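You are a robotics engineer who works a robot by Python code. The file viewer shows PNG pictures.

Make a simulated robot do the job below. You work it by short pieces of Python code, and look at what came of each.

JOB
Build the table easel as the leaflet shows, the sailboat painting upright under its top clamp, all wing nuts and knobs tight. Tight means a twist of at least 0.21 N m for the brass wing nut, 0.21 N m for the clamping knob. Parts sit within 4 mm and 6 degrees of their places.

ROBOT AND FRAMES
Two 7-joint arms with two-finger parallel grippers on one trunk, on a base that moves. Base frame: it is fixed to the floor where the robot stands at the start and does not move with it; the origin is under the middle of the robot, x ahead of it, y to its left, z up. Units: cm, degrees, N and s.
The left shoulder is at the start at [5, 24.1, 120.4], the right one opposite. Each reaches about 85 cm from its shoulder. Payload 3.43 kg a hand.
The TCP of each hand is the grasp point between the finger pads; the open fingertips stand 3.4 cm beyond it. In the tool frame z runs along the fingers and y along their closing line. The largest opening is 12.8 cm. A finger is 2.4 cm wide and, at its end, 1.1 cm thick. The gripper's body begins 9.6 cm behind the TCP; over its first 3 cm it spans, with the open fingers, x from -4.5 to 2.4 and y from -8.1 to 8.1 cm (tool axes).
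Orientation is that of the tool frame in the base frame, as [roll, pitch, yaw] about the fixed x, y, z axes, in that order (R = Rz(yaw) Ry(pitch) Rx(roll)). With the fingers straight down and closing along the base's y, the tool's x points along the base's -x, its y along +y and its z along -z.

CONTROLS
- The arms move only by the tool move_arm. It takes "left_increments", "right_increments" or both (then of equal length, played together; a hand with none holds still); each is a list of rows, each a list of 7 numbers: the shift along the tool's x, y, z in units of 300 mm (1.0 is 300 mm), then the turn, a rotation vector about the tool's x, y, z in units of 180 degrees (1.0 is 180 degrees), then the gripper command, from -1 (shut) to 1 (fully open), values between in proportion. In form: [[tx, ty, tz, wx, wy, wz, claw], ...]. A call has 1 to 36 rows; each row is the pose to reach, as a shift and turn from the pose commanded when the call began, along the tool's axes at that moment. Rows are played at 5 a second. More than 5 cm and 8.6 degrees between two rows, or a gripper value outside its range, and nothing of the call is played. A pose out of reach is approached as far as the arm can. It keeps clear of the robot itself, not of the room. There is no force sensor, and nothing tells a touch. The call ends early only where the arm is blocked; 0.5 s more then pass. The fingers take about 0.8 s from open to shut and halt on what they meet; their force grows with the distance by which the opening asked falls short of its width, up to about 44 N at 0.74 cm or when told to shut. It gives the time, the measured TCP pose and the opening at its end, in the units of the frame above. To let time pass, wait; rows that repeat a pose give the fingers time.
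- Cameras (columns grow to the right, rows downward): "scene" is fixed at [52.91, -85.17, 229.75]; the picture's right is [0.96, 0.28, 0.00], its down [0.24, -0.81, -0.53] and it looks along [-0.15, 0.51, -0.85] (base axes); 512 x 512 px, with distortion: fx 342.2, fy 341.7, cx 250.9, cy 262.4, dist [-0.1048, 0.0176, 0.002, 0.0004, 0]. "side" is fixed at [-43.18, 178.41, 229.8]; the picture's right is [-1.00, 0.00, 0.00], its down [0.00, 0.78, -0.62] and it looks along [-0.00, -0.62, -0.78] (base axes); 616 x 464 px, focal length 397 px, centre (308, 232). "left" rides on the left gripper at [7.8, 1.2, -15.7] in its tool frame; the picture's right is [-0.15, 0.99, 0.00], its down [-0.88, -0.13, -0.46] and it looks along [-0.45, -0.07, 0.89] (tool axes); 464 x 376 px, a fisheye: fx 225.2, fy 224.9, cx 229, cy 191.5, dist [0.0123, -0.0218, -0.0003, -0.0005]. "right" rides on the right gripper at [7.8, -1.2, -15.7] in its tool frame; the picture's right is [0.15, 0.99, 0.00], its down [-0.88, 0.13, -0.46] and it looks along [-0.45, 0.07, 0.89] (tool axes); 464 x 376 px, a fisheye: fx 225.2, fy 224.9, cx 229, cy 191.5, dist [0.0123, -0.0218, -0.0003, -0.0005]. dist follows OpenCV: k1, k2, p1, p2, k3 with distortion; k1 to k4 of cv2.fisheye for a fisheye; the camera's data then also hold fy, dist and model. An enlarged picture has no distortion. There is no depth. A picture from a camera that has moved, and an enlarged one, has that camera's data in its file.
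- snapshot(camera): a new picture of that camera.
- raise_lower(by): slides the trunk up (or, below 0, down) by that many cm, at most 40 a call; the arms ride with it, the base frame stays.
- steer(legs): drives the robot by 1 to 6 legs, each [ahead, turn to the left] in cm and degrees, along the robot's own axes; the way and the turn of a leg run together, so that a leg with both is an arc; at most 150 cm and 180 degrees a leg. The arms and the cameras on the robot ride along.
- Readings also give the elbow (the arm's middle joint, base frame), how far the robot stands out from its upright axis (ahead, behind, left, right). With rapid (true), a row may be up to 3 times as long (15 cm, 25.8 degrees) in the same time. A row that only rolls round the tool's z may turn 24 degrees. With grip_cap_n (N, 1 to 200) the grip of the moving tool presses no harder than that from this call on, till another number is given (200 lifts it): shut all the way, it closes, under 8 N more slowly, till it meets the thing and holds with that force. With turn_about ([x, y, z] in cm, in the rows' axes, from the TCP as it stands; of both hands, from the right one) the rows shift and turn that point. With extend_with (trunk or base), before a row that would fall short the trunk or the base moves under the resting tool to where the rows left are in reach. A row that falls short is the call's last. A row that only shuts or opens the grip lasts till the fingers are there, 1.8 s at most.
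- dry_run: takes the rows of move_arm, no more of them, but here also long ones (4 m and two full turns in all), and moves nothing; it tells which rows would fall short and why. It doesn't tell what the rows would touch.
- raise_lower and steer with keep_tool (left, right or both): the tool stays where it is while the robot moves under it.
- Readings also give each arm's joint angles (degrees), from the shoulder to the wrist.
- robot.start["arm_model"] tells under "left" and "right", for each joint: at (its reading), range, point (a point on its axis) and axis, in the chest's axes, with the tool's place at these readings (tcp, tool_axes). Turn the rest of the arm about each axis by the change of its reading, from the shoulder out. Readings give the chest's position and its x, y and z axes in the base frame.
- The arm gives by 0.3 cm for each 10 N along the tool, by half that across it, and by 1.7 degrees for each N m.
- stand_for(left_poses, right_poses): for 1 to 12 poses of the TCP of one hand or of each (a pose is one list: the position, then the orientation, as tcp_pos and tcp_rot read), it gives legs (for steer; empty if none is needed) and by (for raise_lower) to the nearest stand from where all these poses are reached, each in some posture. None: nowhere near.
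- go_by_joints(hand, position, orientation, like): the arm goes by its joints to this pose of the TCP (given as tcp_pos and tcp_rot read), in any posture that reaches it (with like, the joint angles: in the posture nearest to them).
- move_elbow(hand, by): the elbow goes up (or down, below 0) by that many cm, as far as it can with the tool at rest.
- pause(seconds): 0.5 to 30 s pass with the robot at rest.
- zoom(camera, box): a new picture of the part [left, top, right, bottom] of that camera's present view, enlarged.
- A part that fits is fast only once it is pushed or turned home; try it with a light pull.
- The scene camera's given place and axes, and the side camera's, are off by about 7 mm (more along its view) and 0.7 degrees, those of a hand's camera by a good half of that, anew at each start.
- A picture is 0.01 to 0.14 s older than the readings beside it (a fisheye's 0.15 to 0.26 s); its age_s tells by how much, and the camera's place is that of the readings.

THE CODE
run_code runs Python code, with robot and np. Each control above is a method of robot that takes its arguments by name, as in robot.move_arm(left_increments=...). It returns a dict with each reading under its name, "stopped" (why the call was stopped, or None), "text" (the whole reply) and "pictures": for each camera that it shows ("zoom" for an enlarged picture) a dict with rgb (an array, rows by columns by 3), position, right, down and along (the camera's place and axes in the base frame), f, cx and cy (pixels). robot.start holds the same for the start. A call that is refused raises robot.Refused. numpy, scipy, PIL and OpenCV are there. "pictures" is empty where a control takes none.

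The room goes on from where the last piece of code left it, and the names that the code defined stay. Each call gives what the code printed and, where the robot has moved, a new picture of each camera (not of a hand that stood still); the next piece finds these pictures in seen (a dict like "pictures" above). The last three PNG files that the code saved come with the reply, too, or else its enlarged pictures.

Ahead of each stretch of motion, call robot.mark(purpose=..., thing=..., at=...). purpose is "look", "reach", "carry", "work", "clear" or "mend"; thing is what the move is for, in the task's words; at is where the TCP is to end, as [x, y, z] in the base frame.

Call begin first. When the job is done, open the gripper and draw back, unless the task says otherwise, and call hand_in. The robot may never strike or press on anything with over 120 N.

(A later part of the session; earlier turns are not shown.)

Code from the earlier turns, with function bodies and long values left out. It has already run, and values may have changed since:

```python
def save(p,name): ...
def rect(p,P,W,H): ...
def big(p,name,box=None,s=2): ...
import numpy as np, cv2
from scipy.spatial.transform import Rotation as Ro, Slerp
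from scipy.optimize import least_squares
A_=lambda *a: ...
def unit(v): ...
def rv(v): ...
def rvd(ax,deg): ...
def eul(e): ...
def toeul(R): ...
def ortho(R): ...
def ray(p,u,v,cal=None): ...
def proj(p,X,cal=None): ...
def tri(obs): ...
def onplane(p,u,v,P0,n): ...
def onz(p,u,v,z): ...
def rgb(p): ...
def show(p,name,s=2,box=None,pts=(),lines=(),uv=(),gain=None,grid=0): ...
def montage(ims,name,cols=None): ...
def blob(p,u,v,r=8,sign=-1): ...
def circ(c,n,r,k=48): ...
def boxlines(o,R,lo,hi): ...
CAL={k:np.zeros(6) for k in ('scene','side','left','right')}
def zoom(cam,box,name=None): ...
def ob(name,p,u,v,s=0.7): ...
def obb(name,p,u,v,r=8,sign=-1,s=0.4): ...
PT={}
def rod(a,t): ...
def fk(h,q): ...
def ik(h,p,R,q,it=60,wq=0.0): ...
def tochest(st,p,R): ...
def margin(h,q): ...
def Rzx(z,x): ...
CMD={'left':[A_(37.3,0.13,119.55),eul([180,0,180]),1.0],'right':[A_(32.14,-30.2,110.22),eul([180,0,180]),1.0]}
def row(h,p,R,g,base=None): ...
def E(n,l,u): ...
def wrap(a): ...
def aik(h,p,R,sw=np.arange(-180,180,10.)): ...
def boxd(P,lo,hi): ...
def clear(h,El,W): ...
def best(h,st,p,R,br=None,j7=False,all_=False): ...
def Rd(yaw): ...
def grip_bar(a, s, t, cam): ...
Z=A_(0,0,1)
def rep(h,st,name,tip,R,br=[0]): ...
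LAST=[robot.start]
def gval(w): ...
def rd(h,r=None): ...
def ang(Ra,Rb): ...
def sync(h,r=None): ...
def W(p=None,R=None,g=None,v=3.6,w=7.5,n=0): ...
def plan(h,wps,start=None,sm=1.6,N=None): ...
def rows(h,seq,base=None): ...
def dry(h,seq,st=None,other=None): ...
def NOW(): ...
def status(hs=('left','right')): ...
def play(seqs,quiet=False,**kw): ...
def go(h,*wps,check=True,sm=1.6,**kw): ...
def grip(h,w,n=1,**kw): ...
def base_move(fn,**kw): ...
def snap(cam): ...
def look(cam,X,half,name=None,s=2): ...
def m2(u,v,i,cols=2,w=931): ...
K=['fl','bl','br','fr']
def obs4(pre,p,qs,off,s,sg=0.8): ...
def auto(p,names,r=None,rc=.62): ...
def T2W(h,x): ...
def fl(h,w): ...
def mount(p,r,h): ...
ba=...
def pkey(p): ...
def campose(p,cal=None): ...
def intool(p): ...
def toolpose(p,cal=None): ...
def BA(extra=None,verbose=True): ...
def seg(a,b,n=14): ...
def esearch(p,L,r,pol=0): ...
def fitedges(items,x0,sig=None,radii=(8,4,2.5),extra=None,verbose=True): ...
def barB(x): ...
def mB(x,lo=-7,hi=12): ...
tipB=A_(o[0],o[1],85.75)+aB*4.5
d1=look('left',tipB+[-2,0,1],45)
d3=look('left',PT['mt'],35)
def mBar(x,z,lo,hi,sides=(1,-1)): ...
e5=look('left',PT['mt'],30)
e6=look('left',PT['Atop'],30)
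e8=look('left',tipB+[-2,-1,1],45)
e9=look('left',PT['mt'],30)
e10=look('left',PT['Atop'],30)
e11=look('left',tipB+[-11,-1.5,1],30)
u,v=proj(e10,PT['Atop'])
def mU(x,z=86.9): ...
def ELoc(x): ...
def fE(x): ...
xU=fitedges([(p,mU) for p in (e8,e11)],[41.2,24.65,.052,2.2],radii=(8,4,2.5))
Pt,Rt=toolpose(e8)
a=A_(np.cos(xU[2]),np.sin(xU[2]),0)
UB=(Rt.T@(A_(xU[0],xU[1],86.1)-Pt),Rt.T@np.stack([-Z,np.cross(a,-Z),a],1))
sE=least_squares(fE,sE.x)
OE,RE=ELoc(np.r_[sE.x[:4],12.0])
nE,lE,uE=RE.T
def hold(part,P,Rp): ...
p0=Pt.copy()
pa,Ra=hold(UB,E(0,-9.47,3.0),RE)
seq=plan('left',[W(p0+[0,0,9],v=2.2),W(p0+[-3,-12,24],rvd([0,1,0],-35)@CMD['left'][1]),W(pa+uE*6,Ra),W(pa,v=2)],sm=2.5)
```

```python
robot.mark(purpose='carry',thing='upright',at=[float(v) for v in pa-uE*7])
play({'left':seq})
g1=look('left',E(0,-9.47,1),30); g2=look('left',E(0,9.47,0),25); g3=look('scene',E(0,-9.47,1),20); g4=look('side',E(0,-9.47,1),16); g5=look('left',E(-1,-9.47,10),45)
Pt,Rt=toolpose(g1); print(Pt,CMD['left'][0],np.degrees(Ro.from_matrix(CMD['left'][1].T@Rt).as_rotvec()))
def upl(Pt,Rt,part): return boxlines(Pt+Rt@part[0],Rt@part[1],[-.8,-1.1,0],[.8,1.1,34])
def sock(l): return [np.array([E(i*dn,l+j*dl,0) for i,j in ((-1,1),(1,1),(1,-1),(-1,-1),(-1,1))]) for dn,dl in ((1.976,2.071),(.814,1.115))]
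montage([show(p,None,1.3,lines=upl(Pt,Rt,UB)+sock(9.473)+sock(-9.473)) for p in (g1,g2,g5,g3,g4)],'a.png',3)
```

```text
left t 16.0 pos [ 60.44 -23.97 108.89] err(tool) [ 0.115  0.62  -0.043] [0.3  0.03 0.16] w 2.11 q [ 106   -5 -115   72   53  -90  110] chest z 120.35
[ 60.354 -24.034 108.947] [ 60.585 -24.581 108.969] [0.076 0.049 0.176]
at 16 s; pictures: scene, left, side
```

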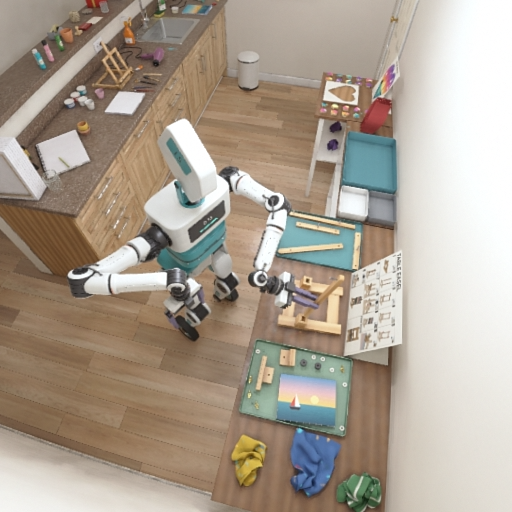

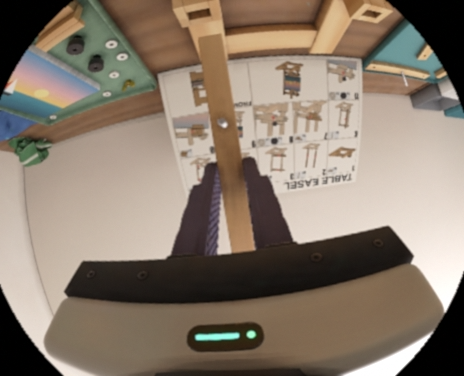

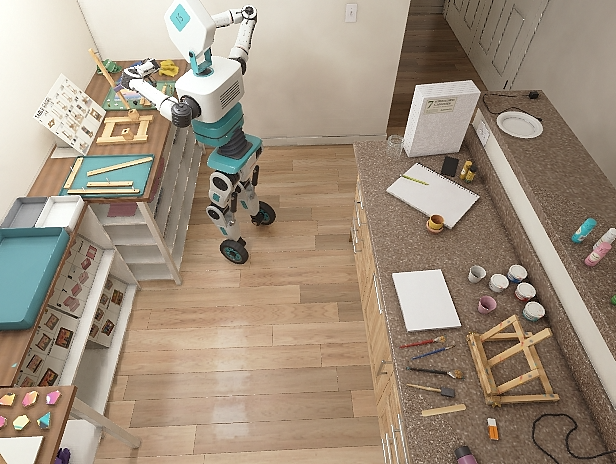

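View /workdir/runs/start0/a.png

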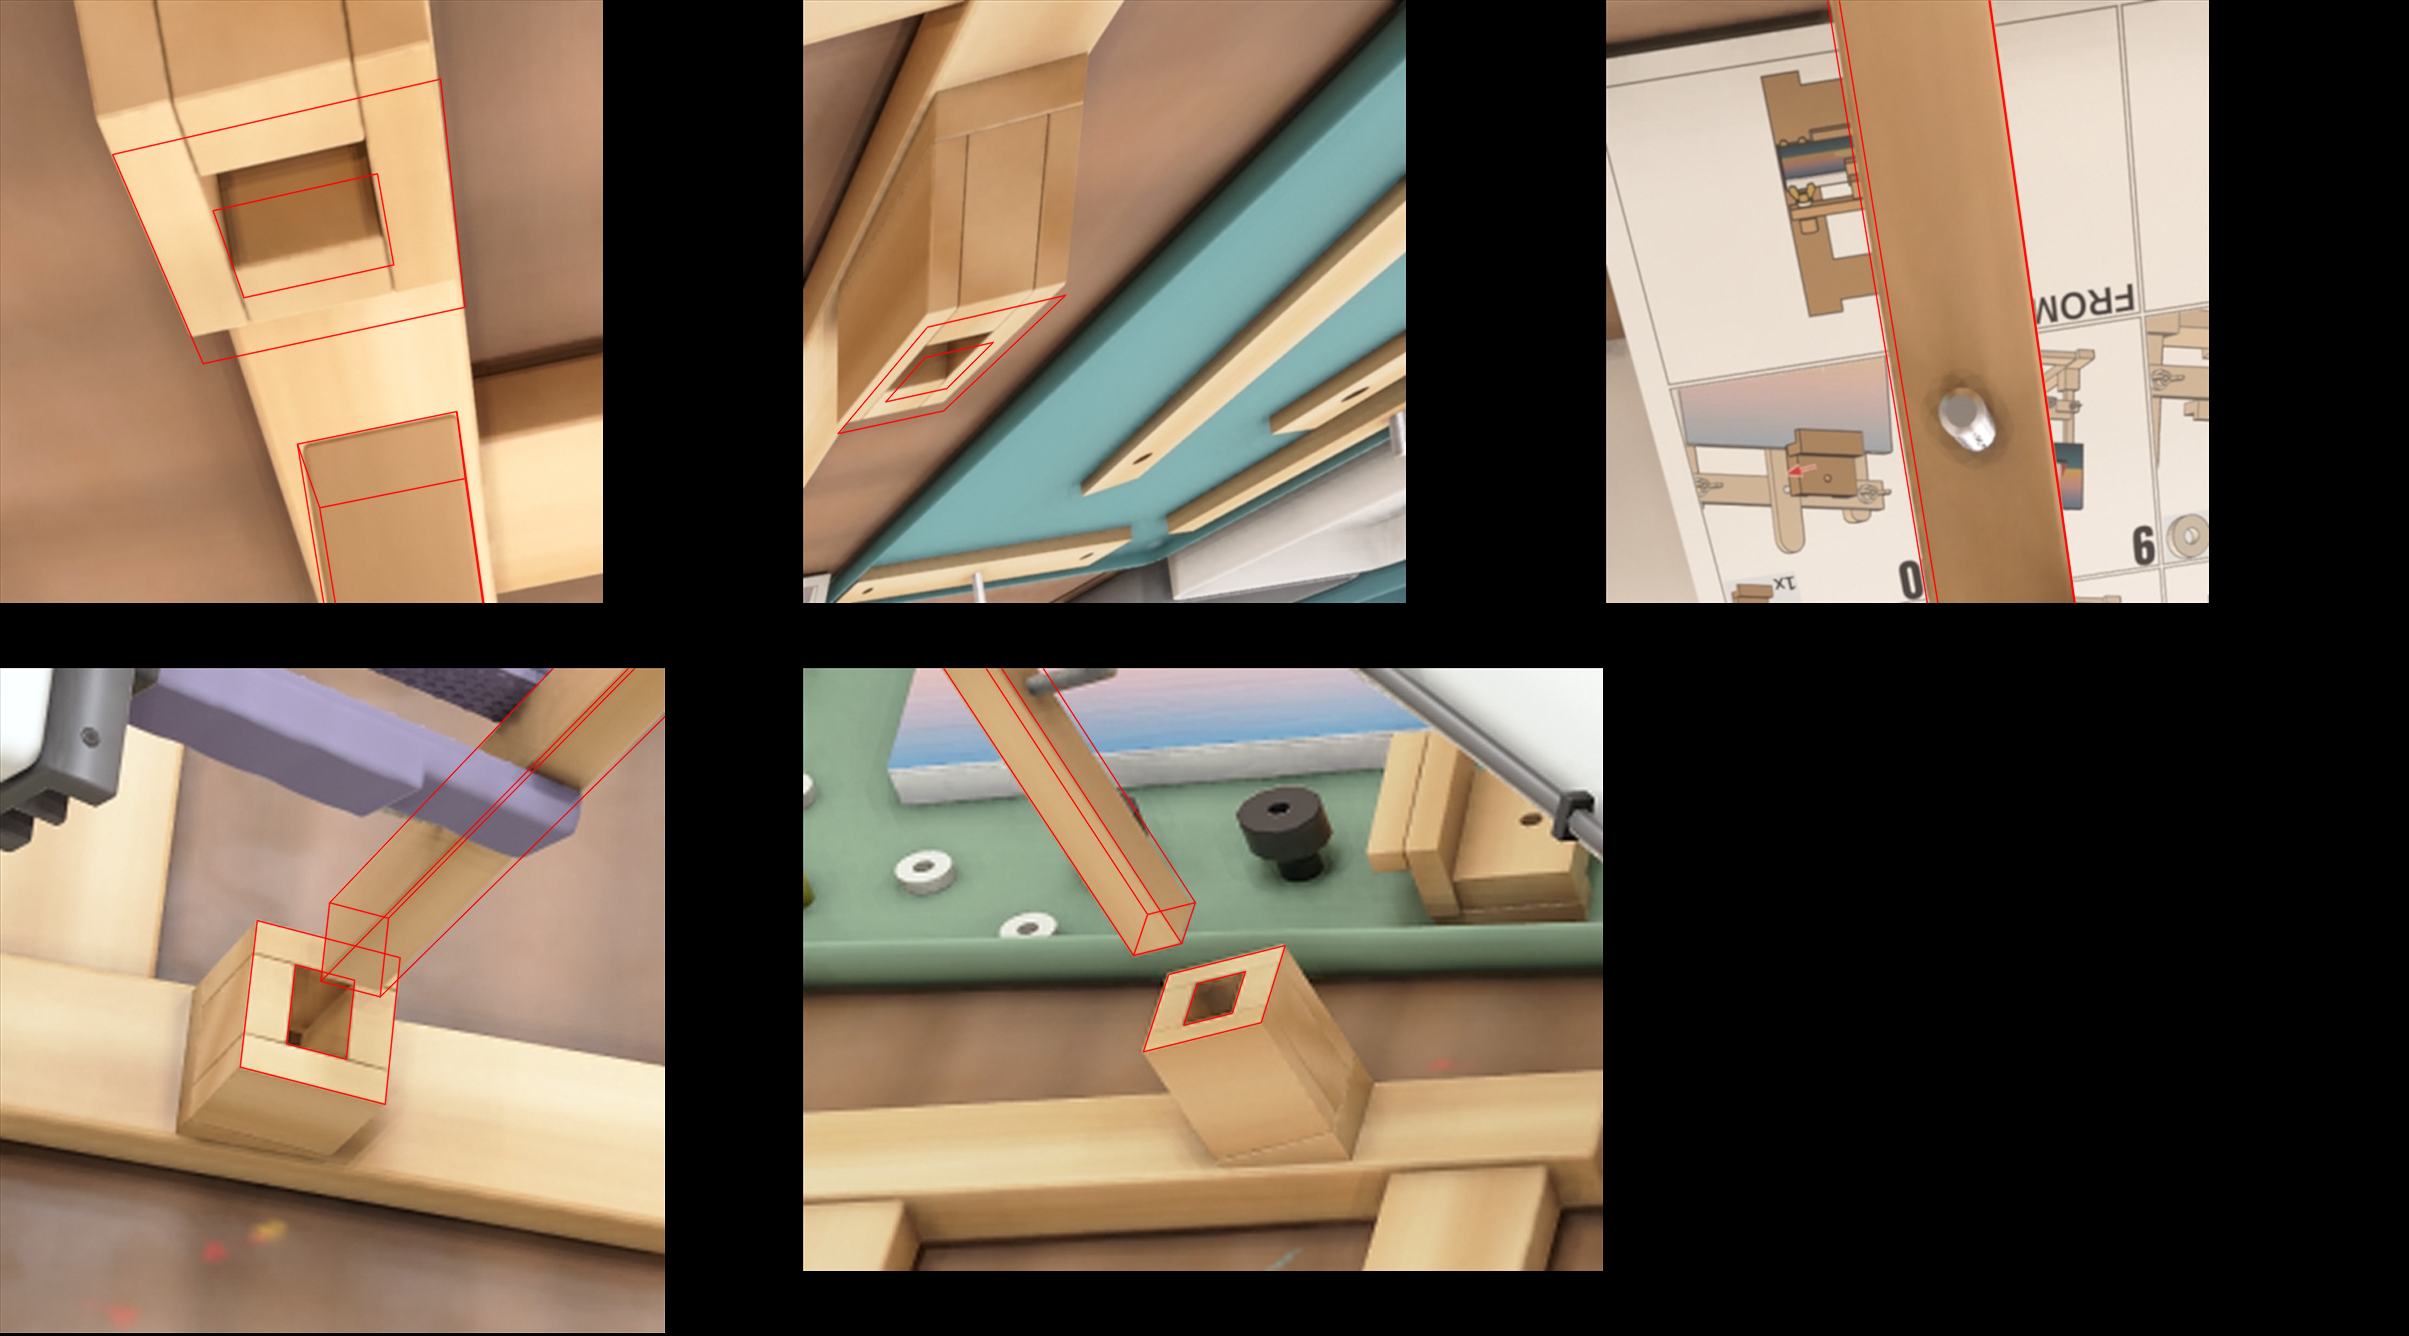

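```python
obs4('sR',g1,[(429,43),(459,280),(193,335),(97,119)],(0,0),1.3,1.5); obs4('hR',g1,[(365,140),(384,233),(232,268),(201,177)],(0,0),1.3,1.2)
obs4('sL',g2,[(1066,284),(944,402),(838,424),(927,316)],(803,0),1.3,1.2); obs4('hL',g2,[(994,332),(946,377),(886,391),(926,345)],(803,0),1.3,1.2)
for n,q in (('mb',(1143,459)),('r2l',(1087,556)),('r2r',(867,590))): ob(n,g2,(q[0]-803)/1.3,q[1]/1.3,.8)
g6=look('left',PT['k1'],28); g7=look('left',PT['w4'],22); g8=look('left',A_(86,-11,98),90)
s=BA()
sE=least_squares(fE,sE.x); print(sE.x,np.abs(sE.fun).max()); print({n:PT[n] for n in ('sp1','sp2','sp3','mt','mb','r2l','w1')})
montage([show(p,None,2,pts=list(PT.values())) for p in (g6,g7)],'a.png'); show(g8,'b.png',3);
```

```text
scene [0.339 0.133 0.637] [-0.346  0.551  0.83 ] sd [0.254 0.227 0.214] [0.083 0.092 0.074]
side [-0.059 -0.122  0.236] [ 0.414  0.135 -0.114] sd [0.313 0.28  0.419] [0.063 0.09  0.084]
left [-0.207  0.101  0.434] [ 0.025 -0.169  0.213] sd [0.024 0.038 0.084] [0.093 0.056 0.057]
right [ 0.351  0.233 -0.528] [ 0.314 -0.111  0.163] sd [0.036 0.057 0.086] [0.135 0.082 0.068]
('left', np.float64(29.53), np.float64(1.37), np.float64(135.3)) [ 0.004 -0.014 -0.042] [0.014 0.009 0.023]
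('right', np.float64(8.86), np.float64(-38.73), np.float64(125.89)) [-0.088 -0.027 -0.011] [-0.007  0.037 -0.021]
('left', np.float64(51.19), np.float64(26.64), np.float64(107.35)) [-0.015  0.16   0.042] [ 0.011  0.006 -0.019]
('left', np.float64(27.25), np.float64(-11.46), np.float64(135.28)) [-0.037 -0.038 -0.002] [ 0.065 -0.01  -0.116]
('left', np.float64(42.79), np.float64(-24.38), np.float64(109.14)) [0.062 0.096 0.159] [-0.102 -0.042  0.053]
('right', np.float64(24.37), np.float64(-31.29), np.float64(125.89)) [ 0.077 -0.076 -0.016] [-0.005 -0.011  0.008]
('left', np.float64(50.22), np.float64(24.56), np.float64(120.35)) [-0.009  0.024 -0.087] [-0.08  -0.016 -0.   ]
('left', np.float64(51.27), np.float64(26.36), np.float64(106.08)) [-0.047  0.004  0.044] [-0.001  0.008 -0.002]
('left', np.float64(51.01), np.float64(27.82), np.float64(107.82)) [ 0.    -0.051  0.012] [-0.008  0.001 -0.001]
  res sRbl left [1.927 3.207]
fingers [1.158 0.06  3.379] [[0.7, -0.9], [0.1, 2.9], [-3.5, 1.6], [0.4, 0.4], [-1.4, -1.7], [-0.0, -0.7], [1.2, 1.4], [-0.3, -0.3], [0.1, -0.6], [-0.3, -0.2], [0.7, -0.8], [1.6, -0.5]]
cost 77.73537897599468 262
[ 59.102 -15.215  92.031   5.083  12.133   9.476   1.974   2.073   0.812   1.111] 0.03915550032763804
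{'sp1': array([ 49.27 , -30.497,  85.015]), 'sp2': array([67.053, -1.455, 84.838]), 'sp3': array([ 59.34 , -12.816,  84.902]), 'mt': array([47.013, 12.537, 86.239]), 'mb': array([70.148, 21.831, 86.179]), 'r2l': array([79.148, 31.013, 86.304]), 'w1': array([ 44.394, -41.786,  85.891])}
at 16 s; pictures: a.png, b.png
```

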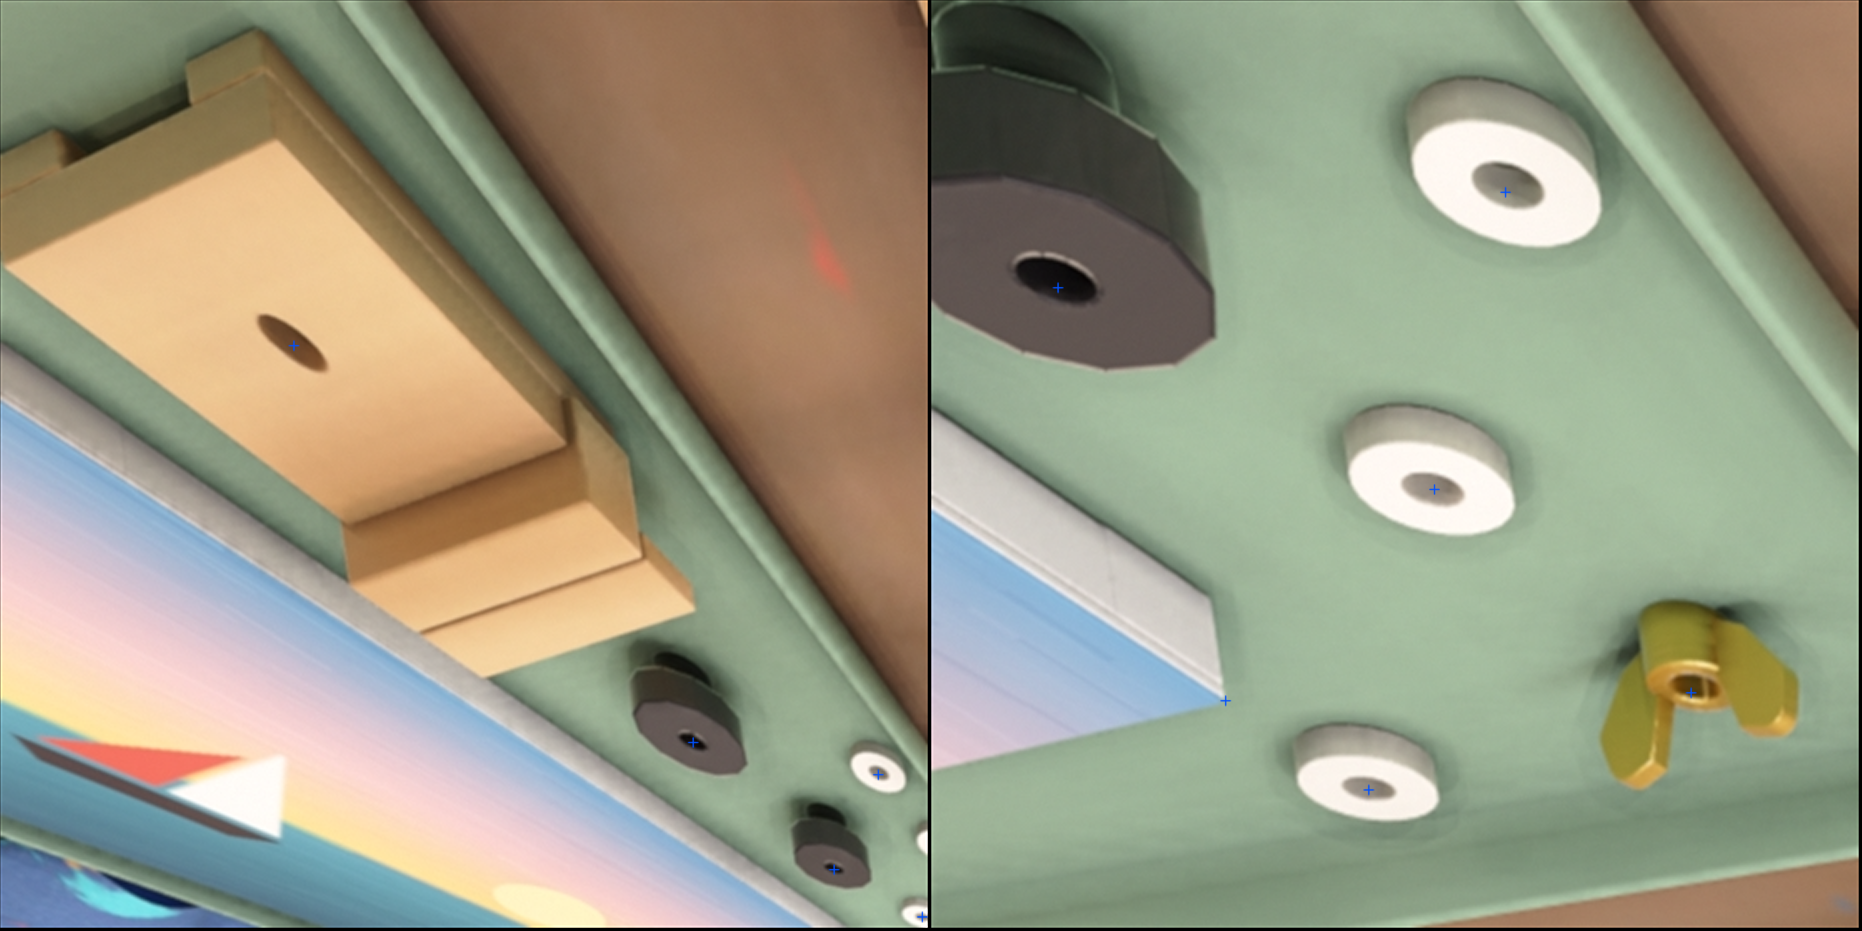

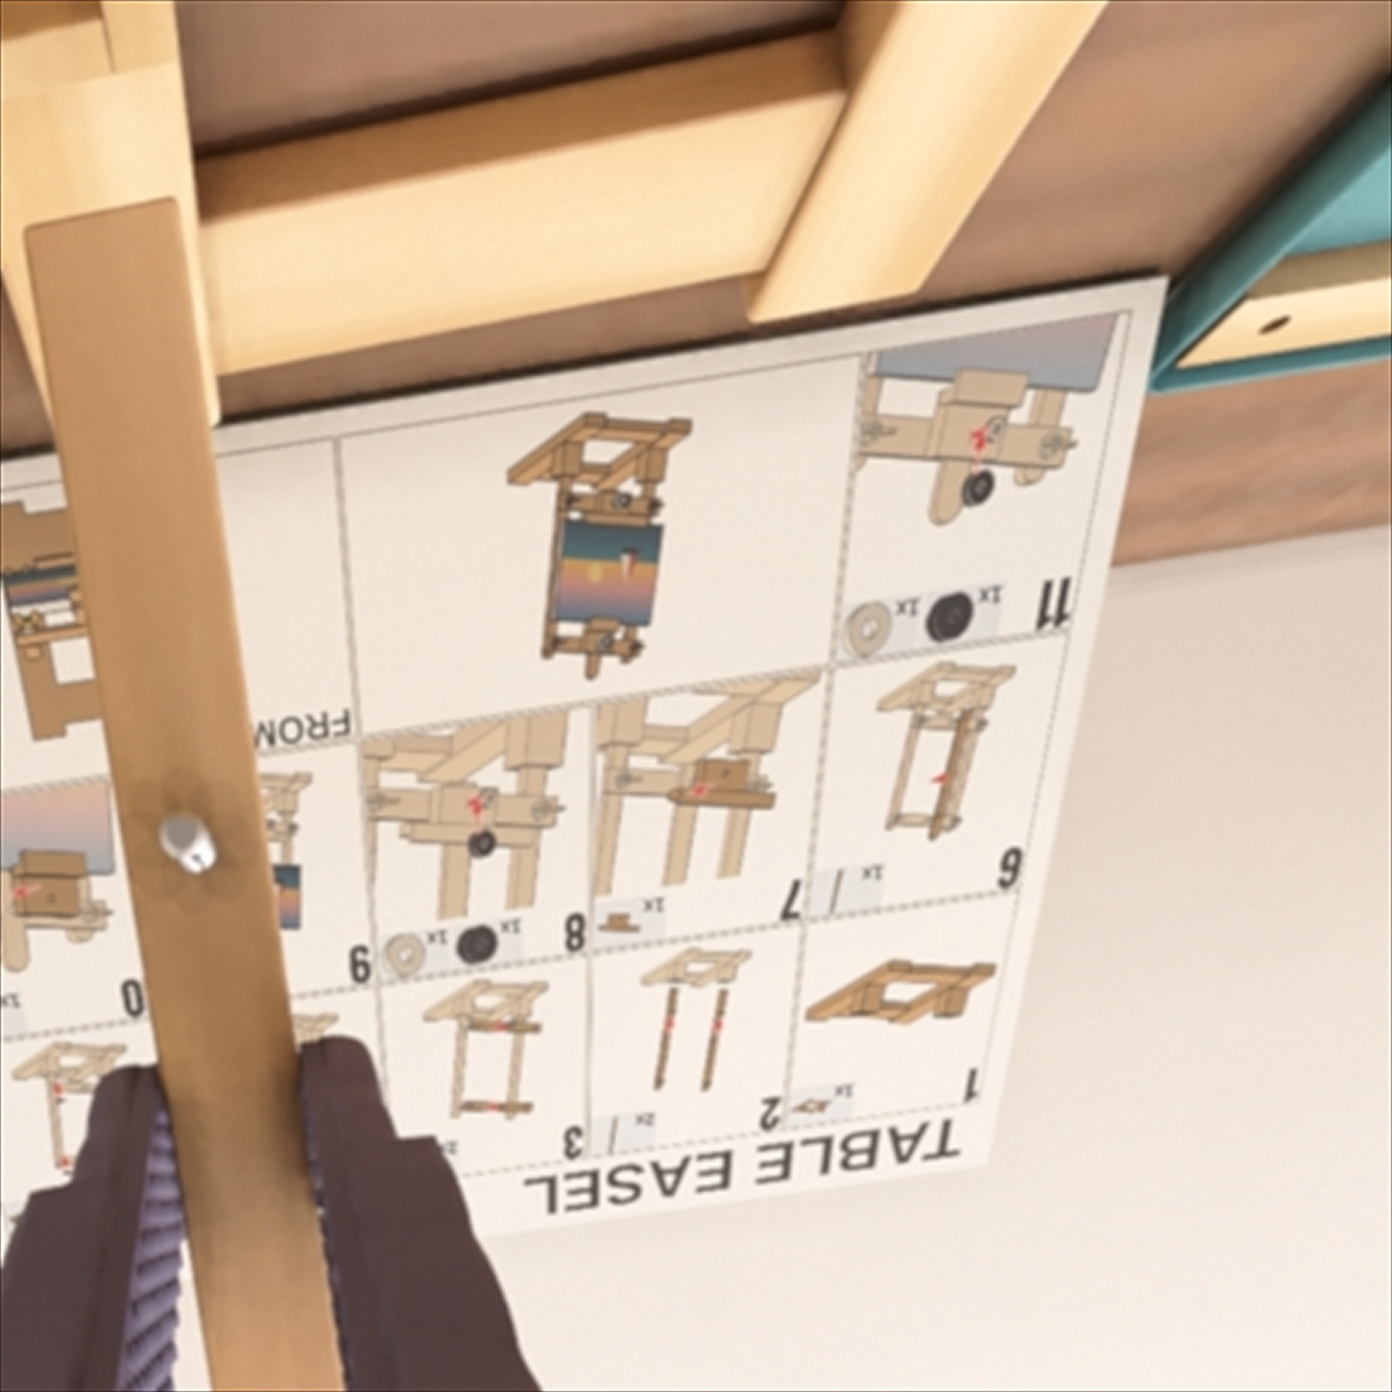

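```python
ba=ba.replace("A_(.1,.1,.07,.001,.001,.001)","A_(.1,.1,.1,.0012,.0012,.0012)"); exec(ba); open('ba.py','w').write(ba)
for n,q in (('ch',(293,343)),('k1',(693,741)),('k2',(834,868)),('w2',(878.5,773))): ob(n,g6,q[0]/2,q[1]/2,.7)
for n,q in (('k2',(1056,279)),('w3',(1508,185)),('w4',(1433,488)),('w5',(1369,788)),('n4',(1695,685)),('pTR',(1225,700))): ob(n,g7,(q[0]-931)/2,q[1]/2,1)
s=BA(verbose=False); sE=least_squares(fE,sE.x); print(sE.x,CAL['left'],CAL[g1['_k']])
ims=[]
for u,v in ((478,820),(705,790),(600,545),(975,440)):
    X=campose(g8)[0]+ray(g8,u/3,v/3)*45; z=look('left',X,24); ims.append(show(z,None,1.6)[::-1,::-1])
montage(ims,'a.png',2)
```

```text
[ 59.135 -15.21   91.944   5.128  12.151   9.479   1.975   2.073   0.813   1.112] [-0.222  0.098  0.49   0.001 -0.002  0.004] [ 0.033  0.103  0.083 -0.002 -0.001  0.001]
at 16 s; pictures: a.png
```

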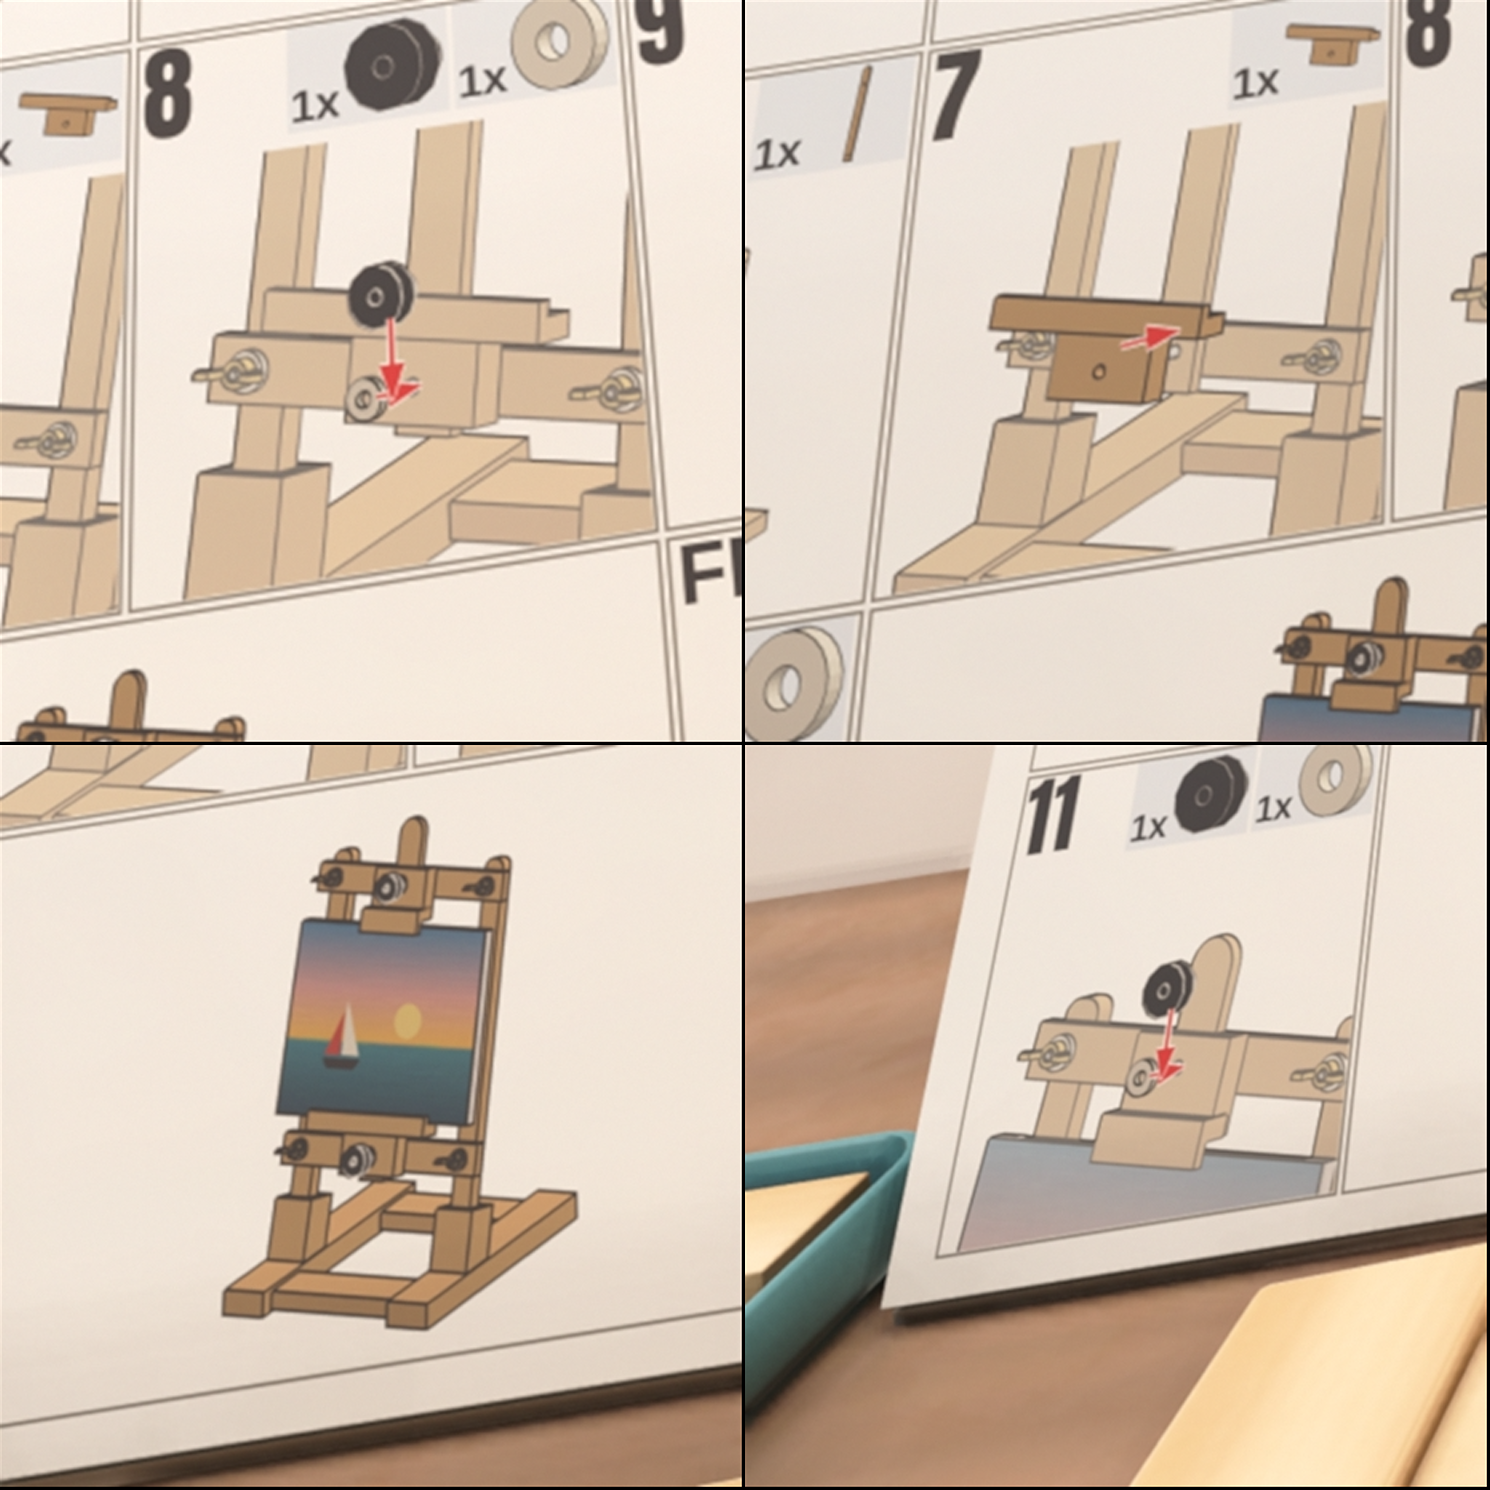

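```python
OE,RE=ELoc(np.r_[sE.x[:4],12.0]); nE,lE,uE=RE.T
def sil(p,o,R,hx,hy,u0,u1,n=20,bev=.1):
    """the two outline edges of a bar with rounded edges, axis = R[:,2]"""
    c=(campose(p)[0]-o)@R; out=[]
    C=[A_(i*(hx-bev),j*(hy-bev)) for i in(-1,1) for j in(-1,1)]; d=unit(-c[:2]); t=A_(-d[1],d[0])
    a=[((q-c[:2])@t)/((q-c[:2])@d) for q in C]
    for k,sg in ((np.argmin(a),-1),(np.argmax(a),1)):
        q=C[k]+t*sg*bev; out.append(seg(o+R@[q[0],q[1],u0],o+R@[q[0],q[1],u1],n))
    return out
def poseE(x): return E(*x[:3]),RE@rv(np.radians(x[3:6]))
def upfit(items,x0,sig=(1,1,1,2,2,.3),**kw):
    its=[]
    for p,spans,foot in items:
        def fn(x,p=p,spans=spans,foot=foot):
            o,R=poseE(x); L=[]
            for u0,u1 in spans: L+=sil(p,o,R,.8,1.1,u0,u1)
            if foot=='front': L.append(seg(o+R@[-.77,-.8,.03],o+R@[-.77,.8,.03],12))
            if foot=='left': L.append(seg(o+R@[-.6,1.07,.03],o+R@[.6,1.07,.03],8))
            return L
        its.append((p,fn))
    x=fitedges(its,x0,sig=sig,**kw); return x,its
h1=look('scene',E(0,-9,27),25); h2=look('side',E(0,-9,27),20)
Pt,Rt=toolpose(g1); o=Pt+Rt@UB[0]; x0=np.r_[RE.T@(o-OE),np.degrees(Ro.from_matrix(RE.T@Rt@UB[1]).as_rotvec())]; print(x0)
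x,its=upfit([(g1,[(.4,3)],'front'),(g5,[(4,11)],None),(g3,[(1.5,6),(16,20)],None),(g4,[(.5,7)],'left'),(h1,[(18,32)],None),(h2,[(18,32)],None)],x0,radii=(7,4,2.5))
montage([show(p,None,1.05,lines=fn(x)+sock(-9.479)) for p,fn in its],'a.png',3)
```

```text
[-0.254 -8.78   3.259  0.05  -0.004 -0.141]
fit [-0.156 -8.77   3.268  0.048  0.241  0.177] sd [0.009 0.005 0.005 0.027 0.028 0.26 ] n 239 / 300 mad 0.44
at 16 s; pictures: a.png
```

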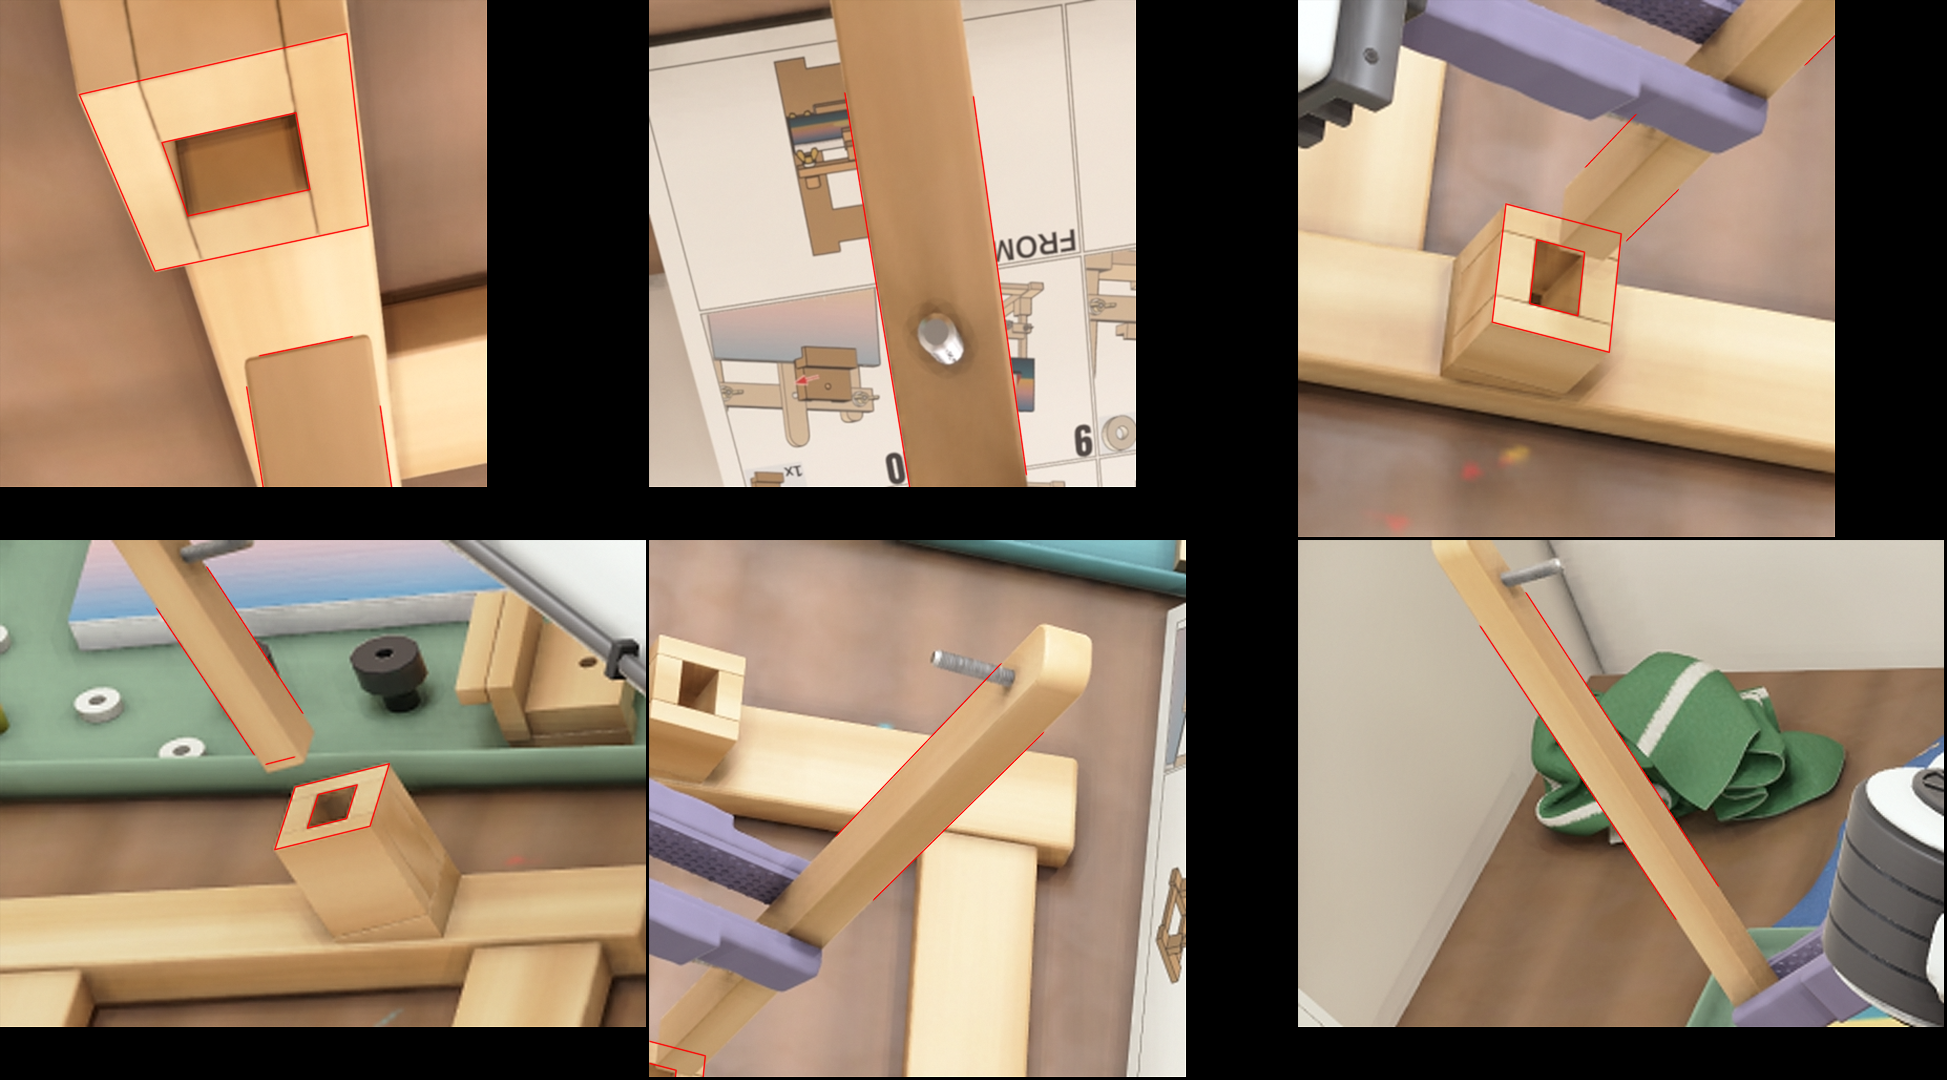

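```python
o,R=poseE(x); L=boxlines(o,R,[-.8,-1.1,0],[.8,1.1,34])
def crop(p,X,half,s,**kw):
    u,v=proj(p,X); return show(p,None,s,box=[int(u-half),int(v-half),int(u+half),int(v+half)],**kw)
montage([crop(g3,o,60,5,lines=L+sock(-9.479)),crop(g4,o,60,5,lines=L+sock(-9.479)),crop(g1,o,100,3,lines=L),crop(g3,o,60,5),crop(g4,o,60,5),crop(g1,o,100,3)],'a.png',3)
print(RE.T@(campose(g1)[0]-OE))
```

```text
[-19.828  -7.84   13.516]
at 16 s; pictures: a.png
```

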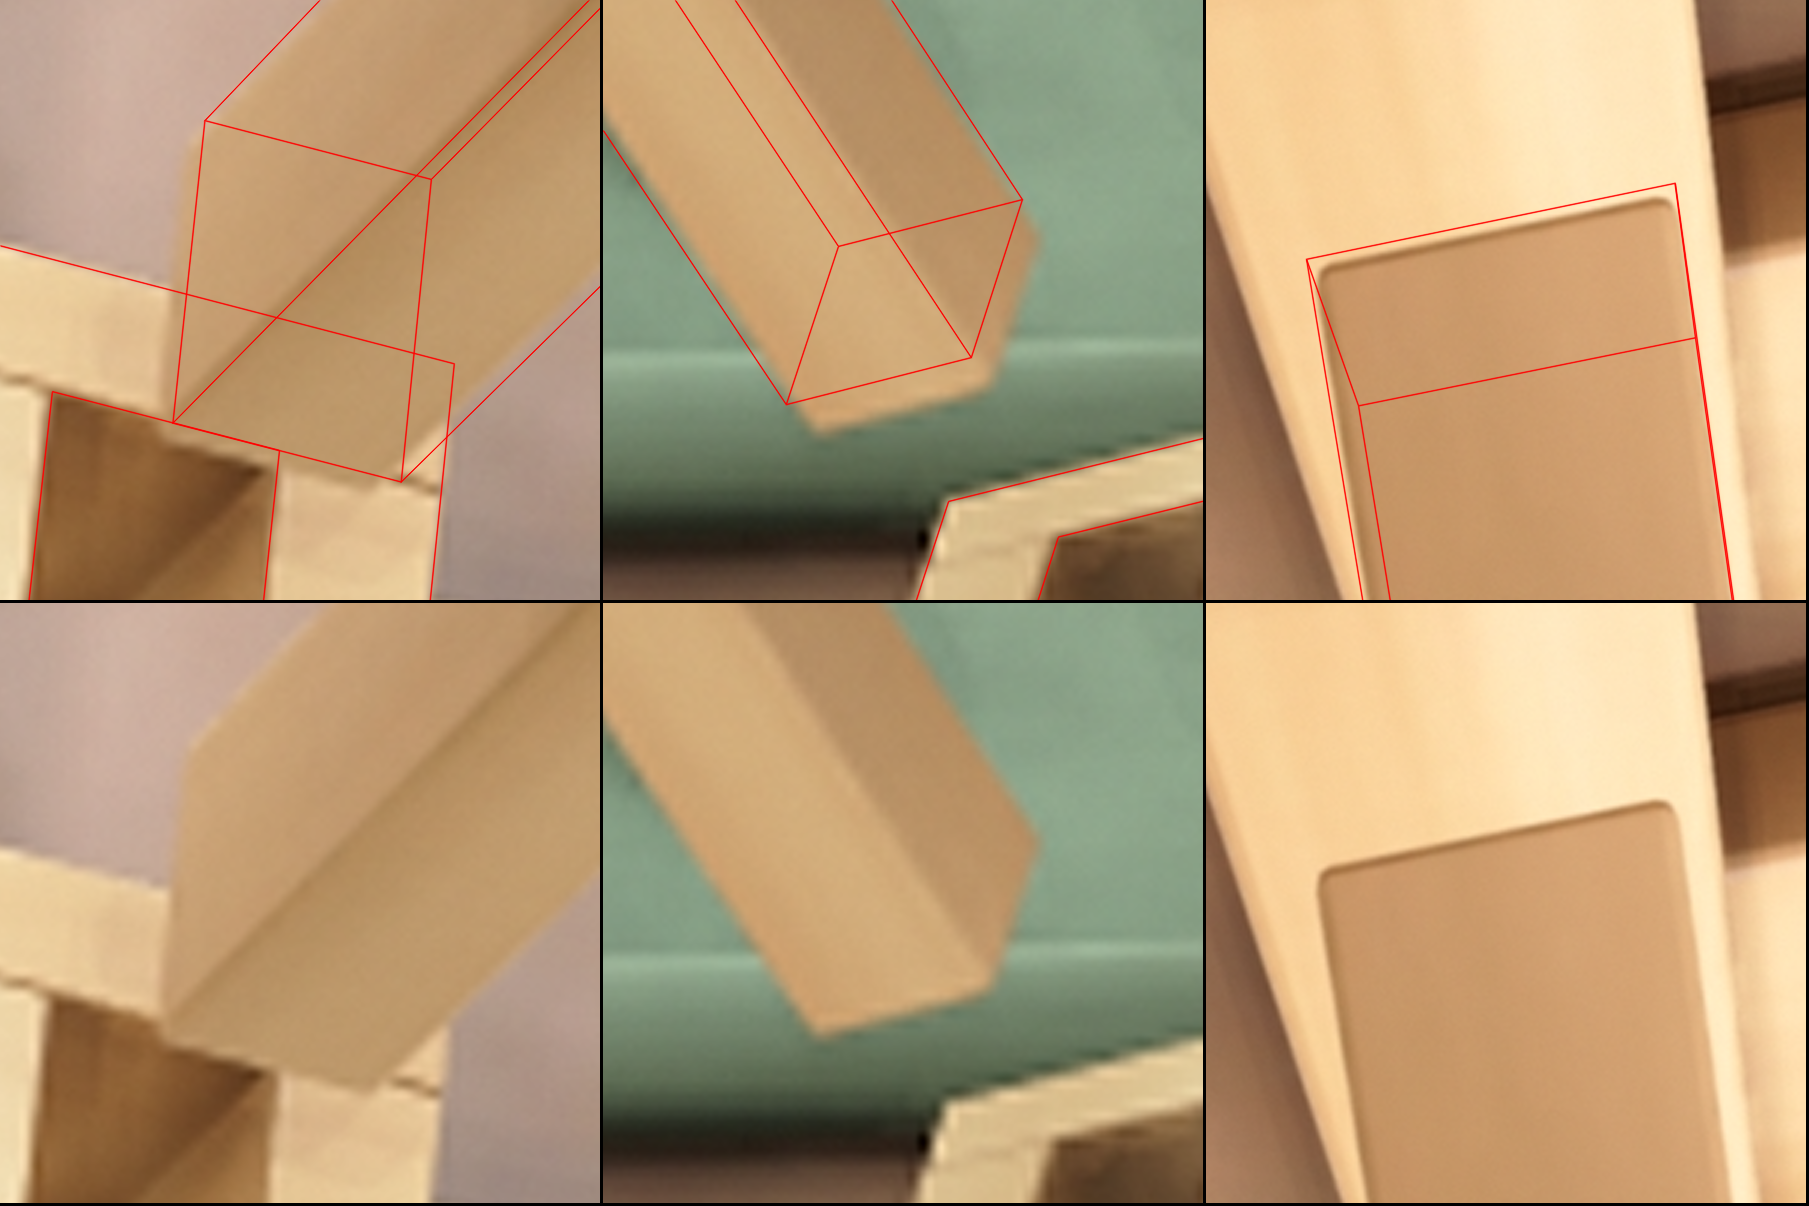

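```python
g1b=look('left',E(0,-9.47,1),30); g3b=look('scene',E(0,-9.47,1),20); g4b=look('side',E(0,-9.47,1),16)
print(g1['position'],g1b['position'],g1['age_s'],g1b['age_s'],g1['f'],g1b['f'],g1['cx'],g1b['cx'],g1['cy'],g1b['cy'])
montage([crop(g3b,o,60,5,lines=L+sock(-9.479)),crop(g4b,o,60,5,lines=L+sock(-9.479)),show(g1b,None,1.3,lines=L+sock(-9.479))],'a.png',3)
```

```text
[ 42.79 -24.38 109.14] [ 42.79 -24.38 109.14] 0.243 0.243 935.6 968.7 388.5 406.5 1112.1 1154.1
at 16 s; pictures: a.png
```

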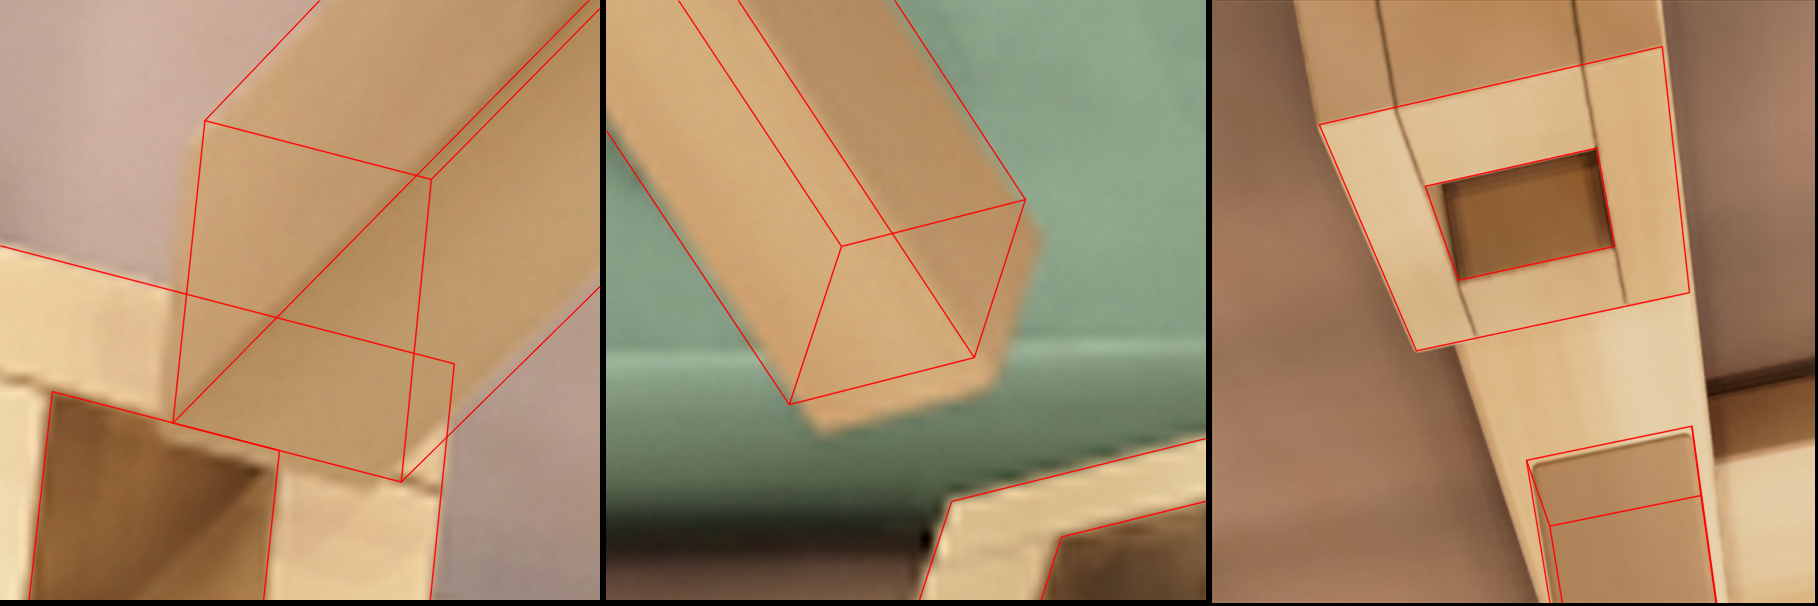

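```python
def rest(t=0.5):
    LAST[0]=robot.pause(seconds=t); return LAST[0]
rest(); status(['left'])
g1c=look('left',E(0,-9.47,1),30); g3c=look('scene',E(0,-9.47,1),20); g4c=look('side',E(0,-9.47,1),16)
print(g1['position'],g1c['position'],g1c['age_s'],g1['along'],g1c['along'])
montage([crop(g3c,o,60,5,lines=L+sock(-9.479)),crop(g4c,o,60,5,lines=L+sock(-9.479)),show(g1c,None,1.3,lines=L+sock(-9.479))],'a.png',3)
```

```text
left t 16.5 pos [ 60.43 -23.97 108.94] err(tool) [ 0.075  0.622 -0.075] [0.11 0.13 0.12] w 2.11 q [ 106   -5 -115   72   53  -90  110] chest z 120.35
[ 42.79 -24.38 109.14] [ 42.79 -24.37 109.19] 0.221 [ 1.     0.019 -0.004] [ 1.     0.019 -0.005]
at 16 s; pictures: scene, side, a.png
```

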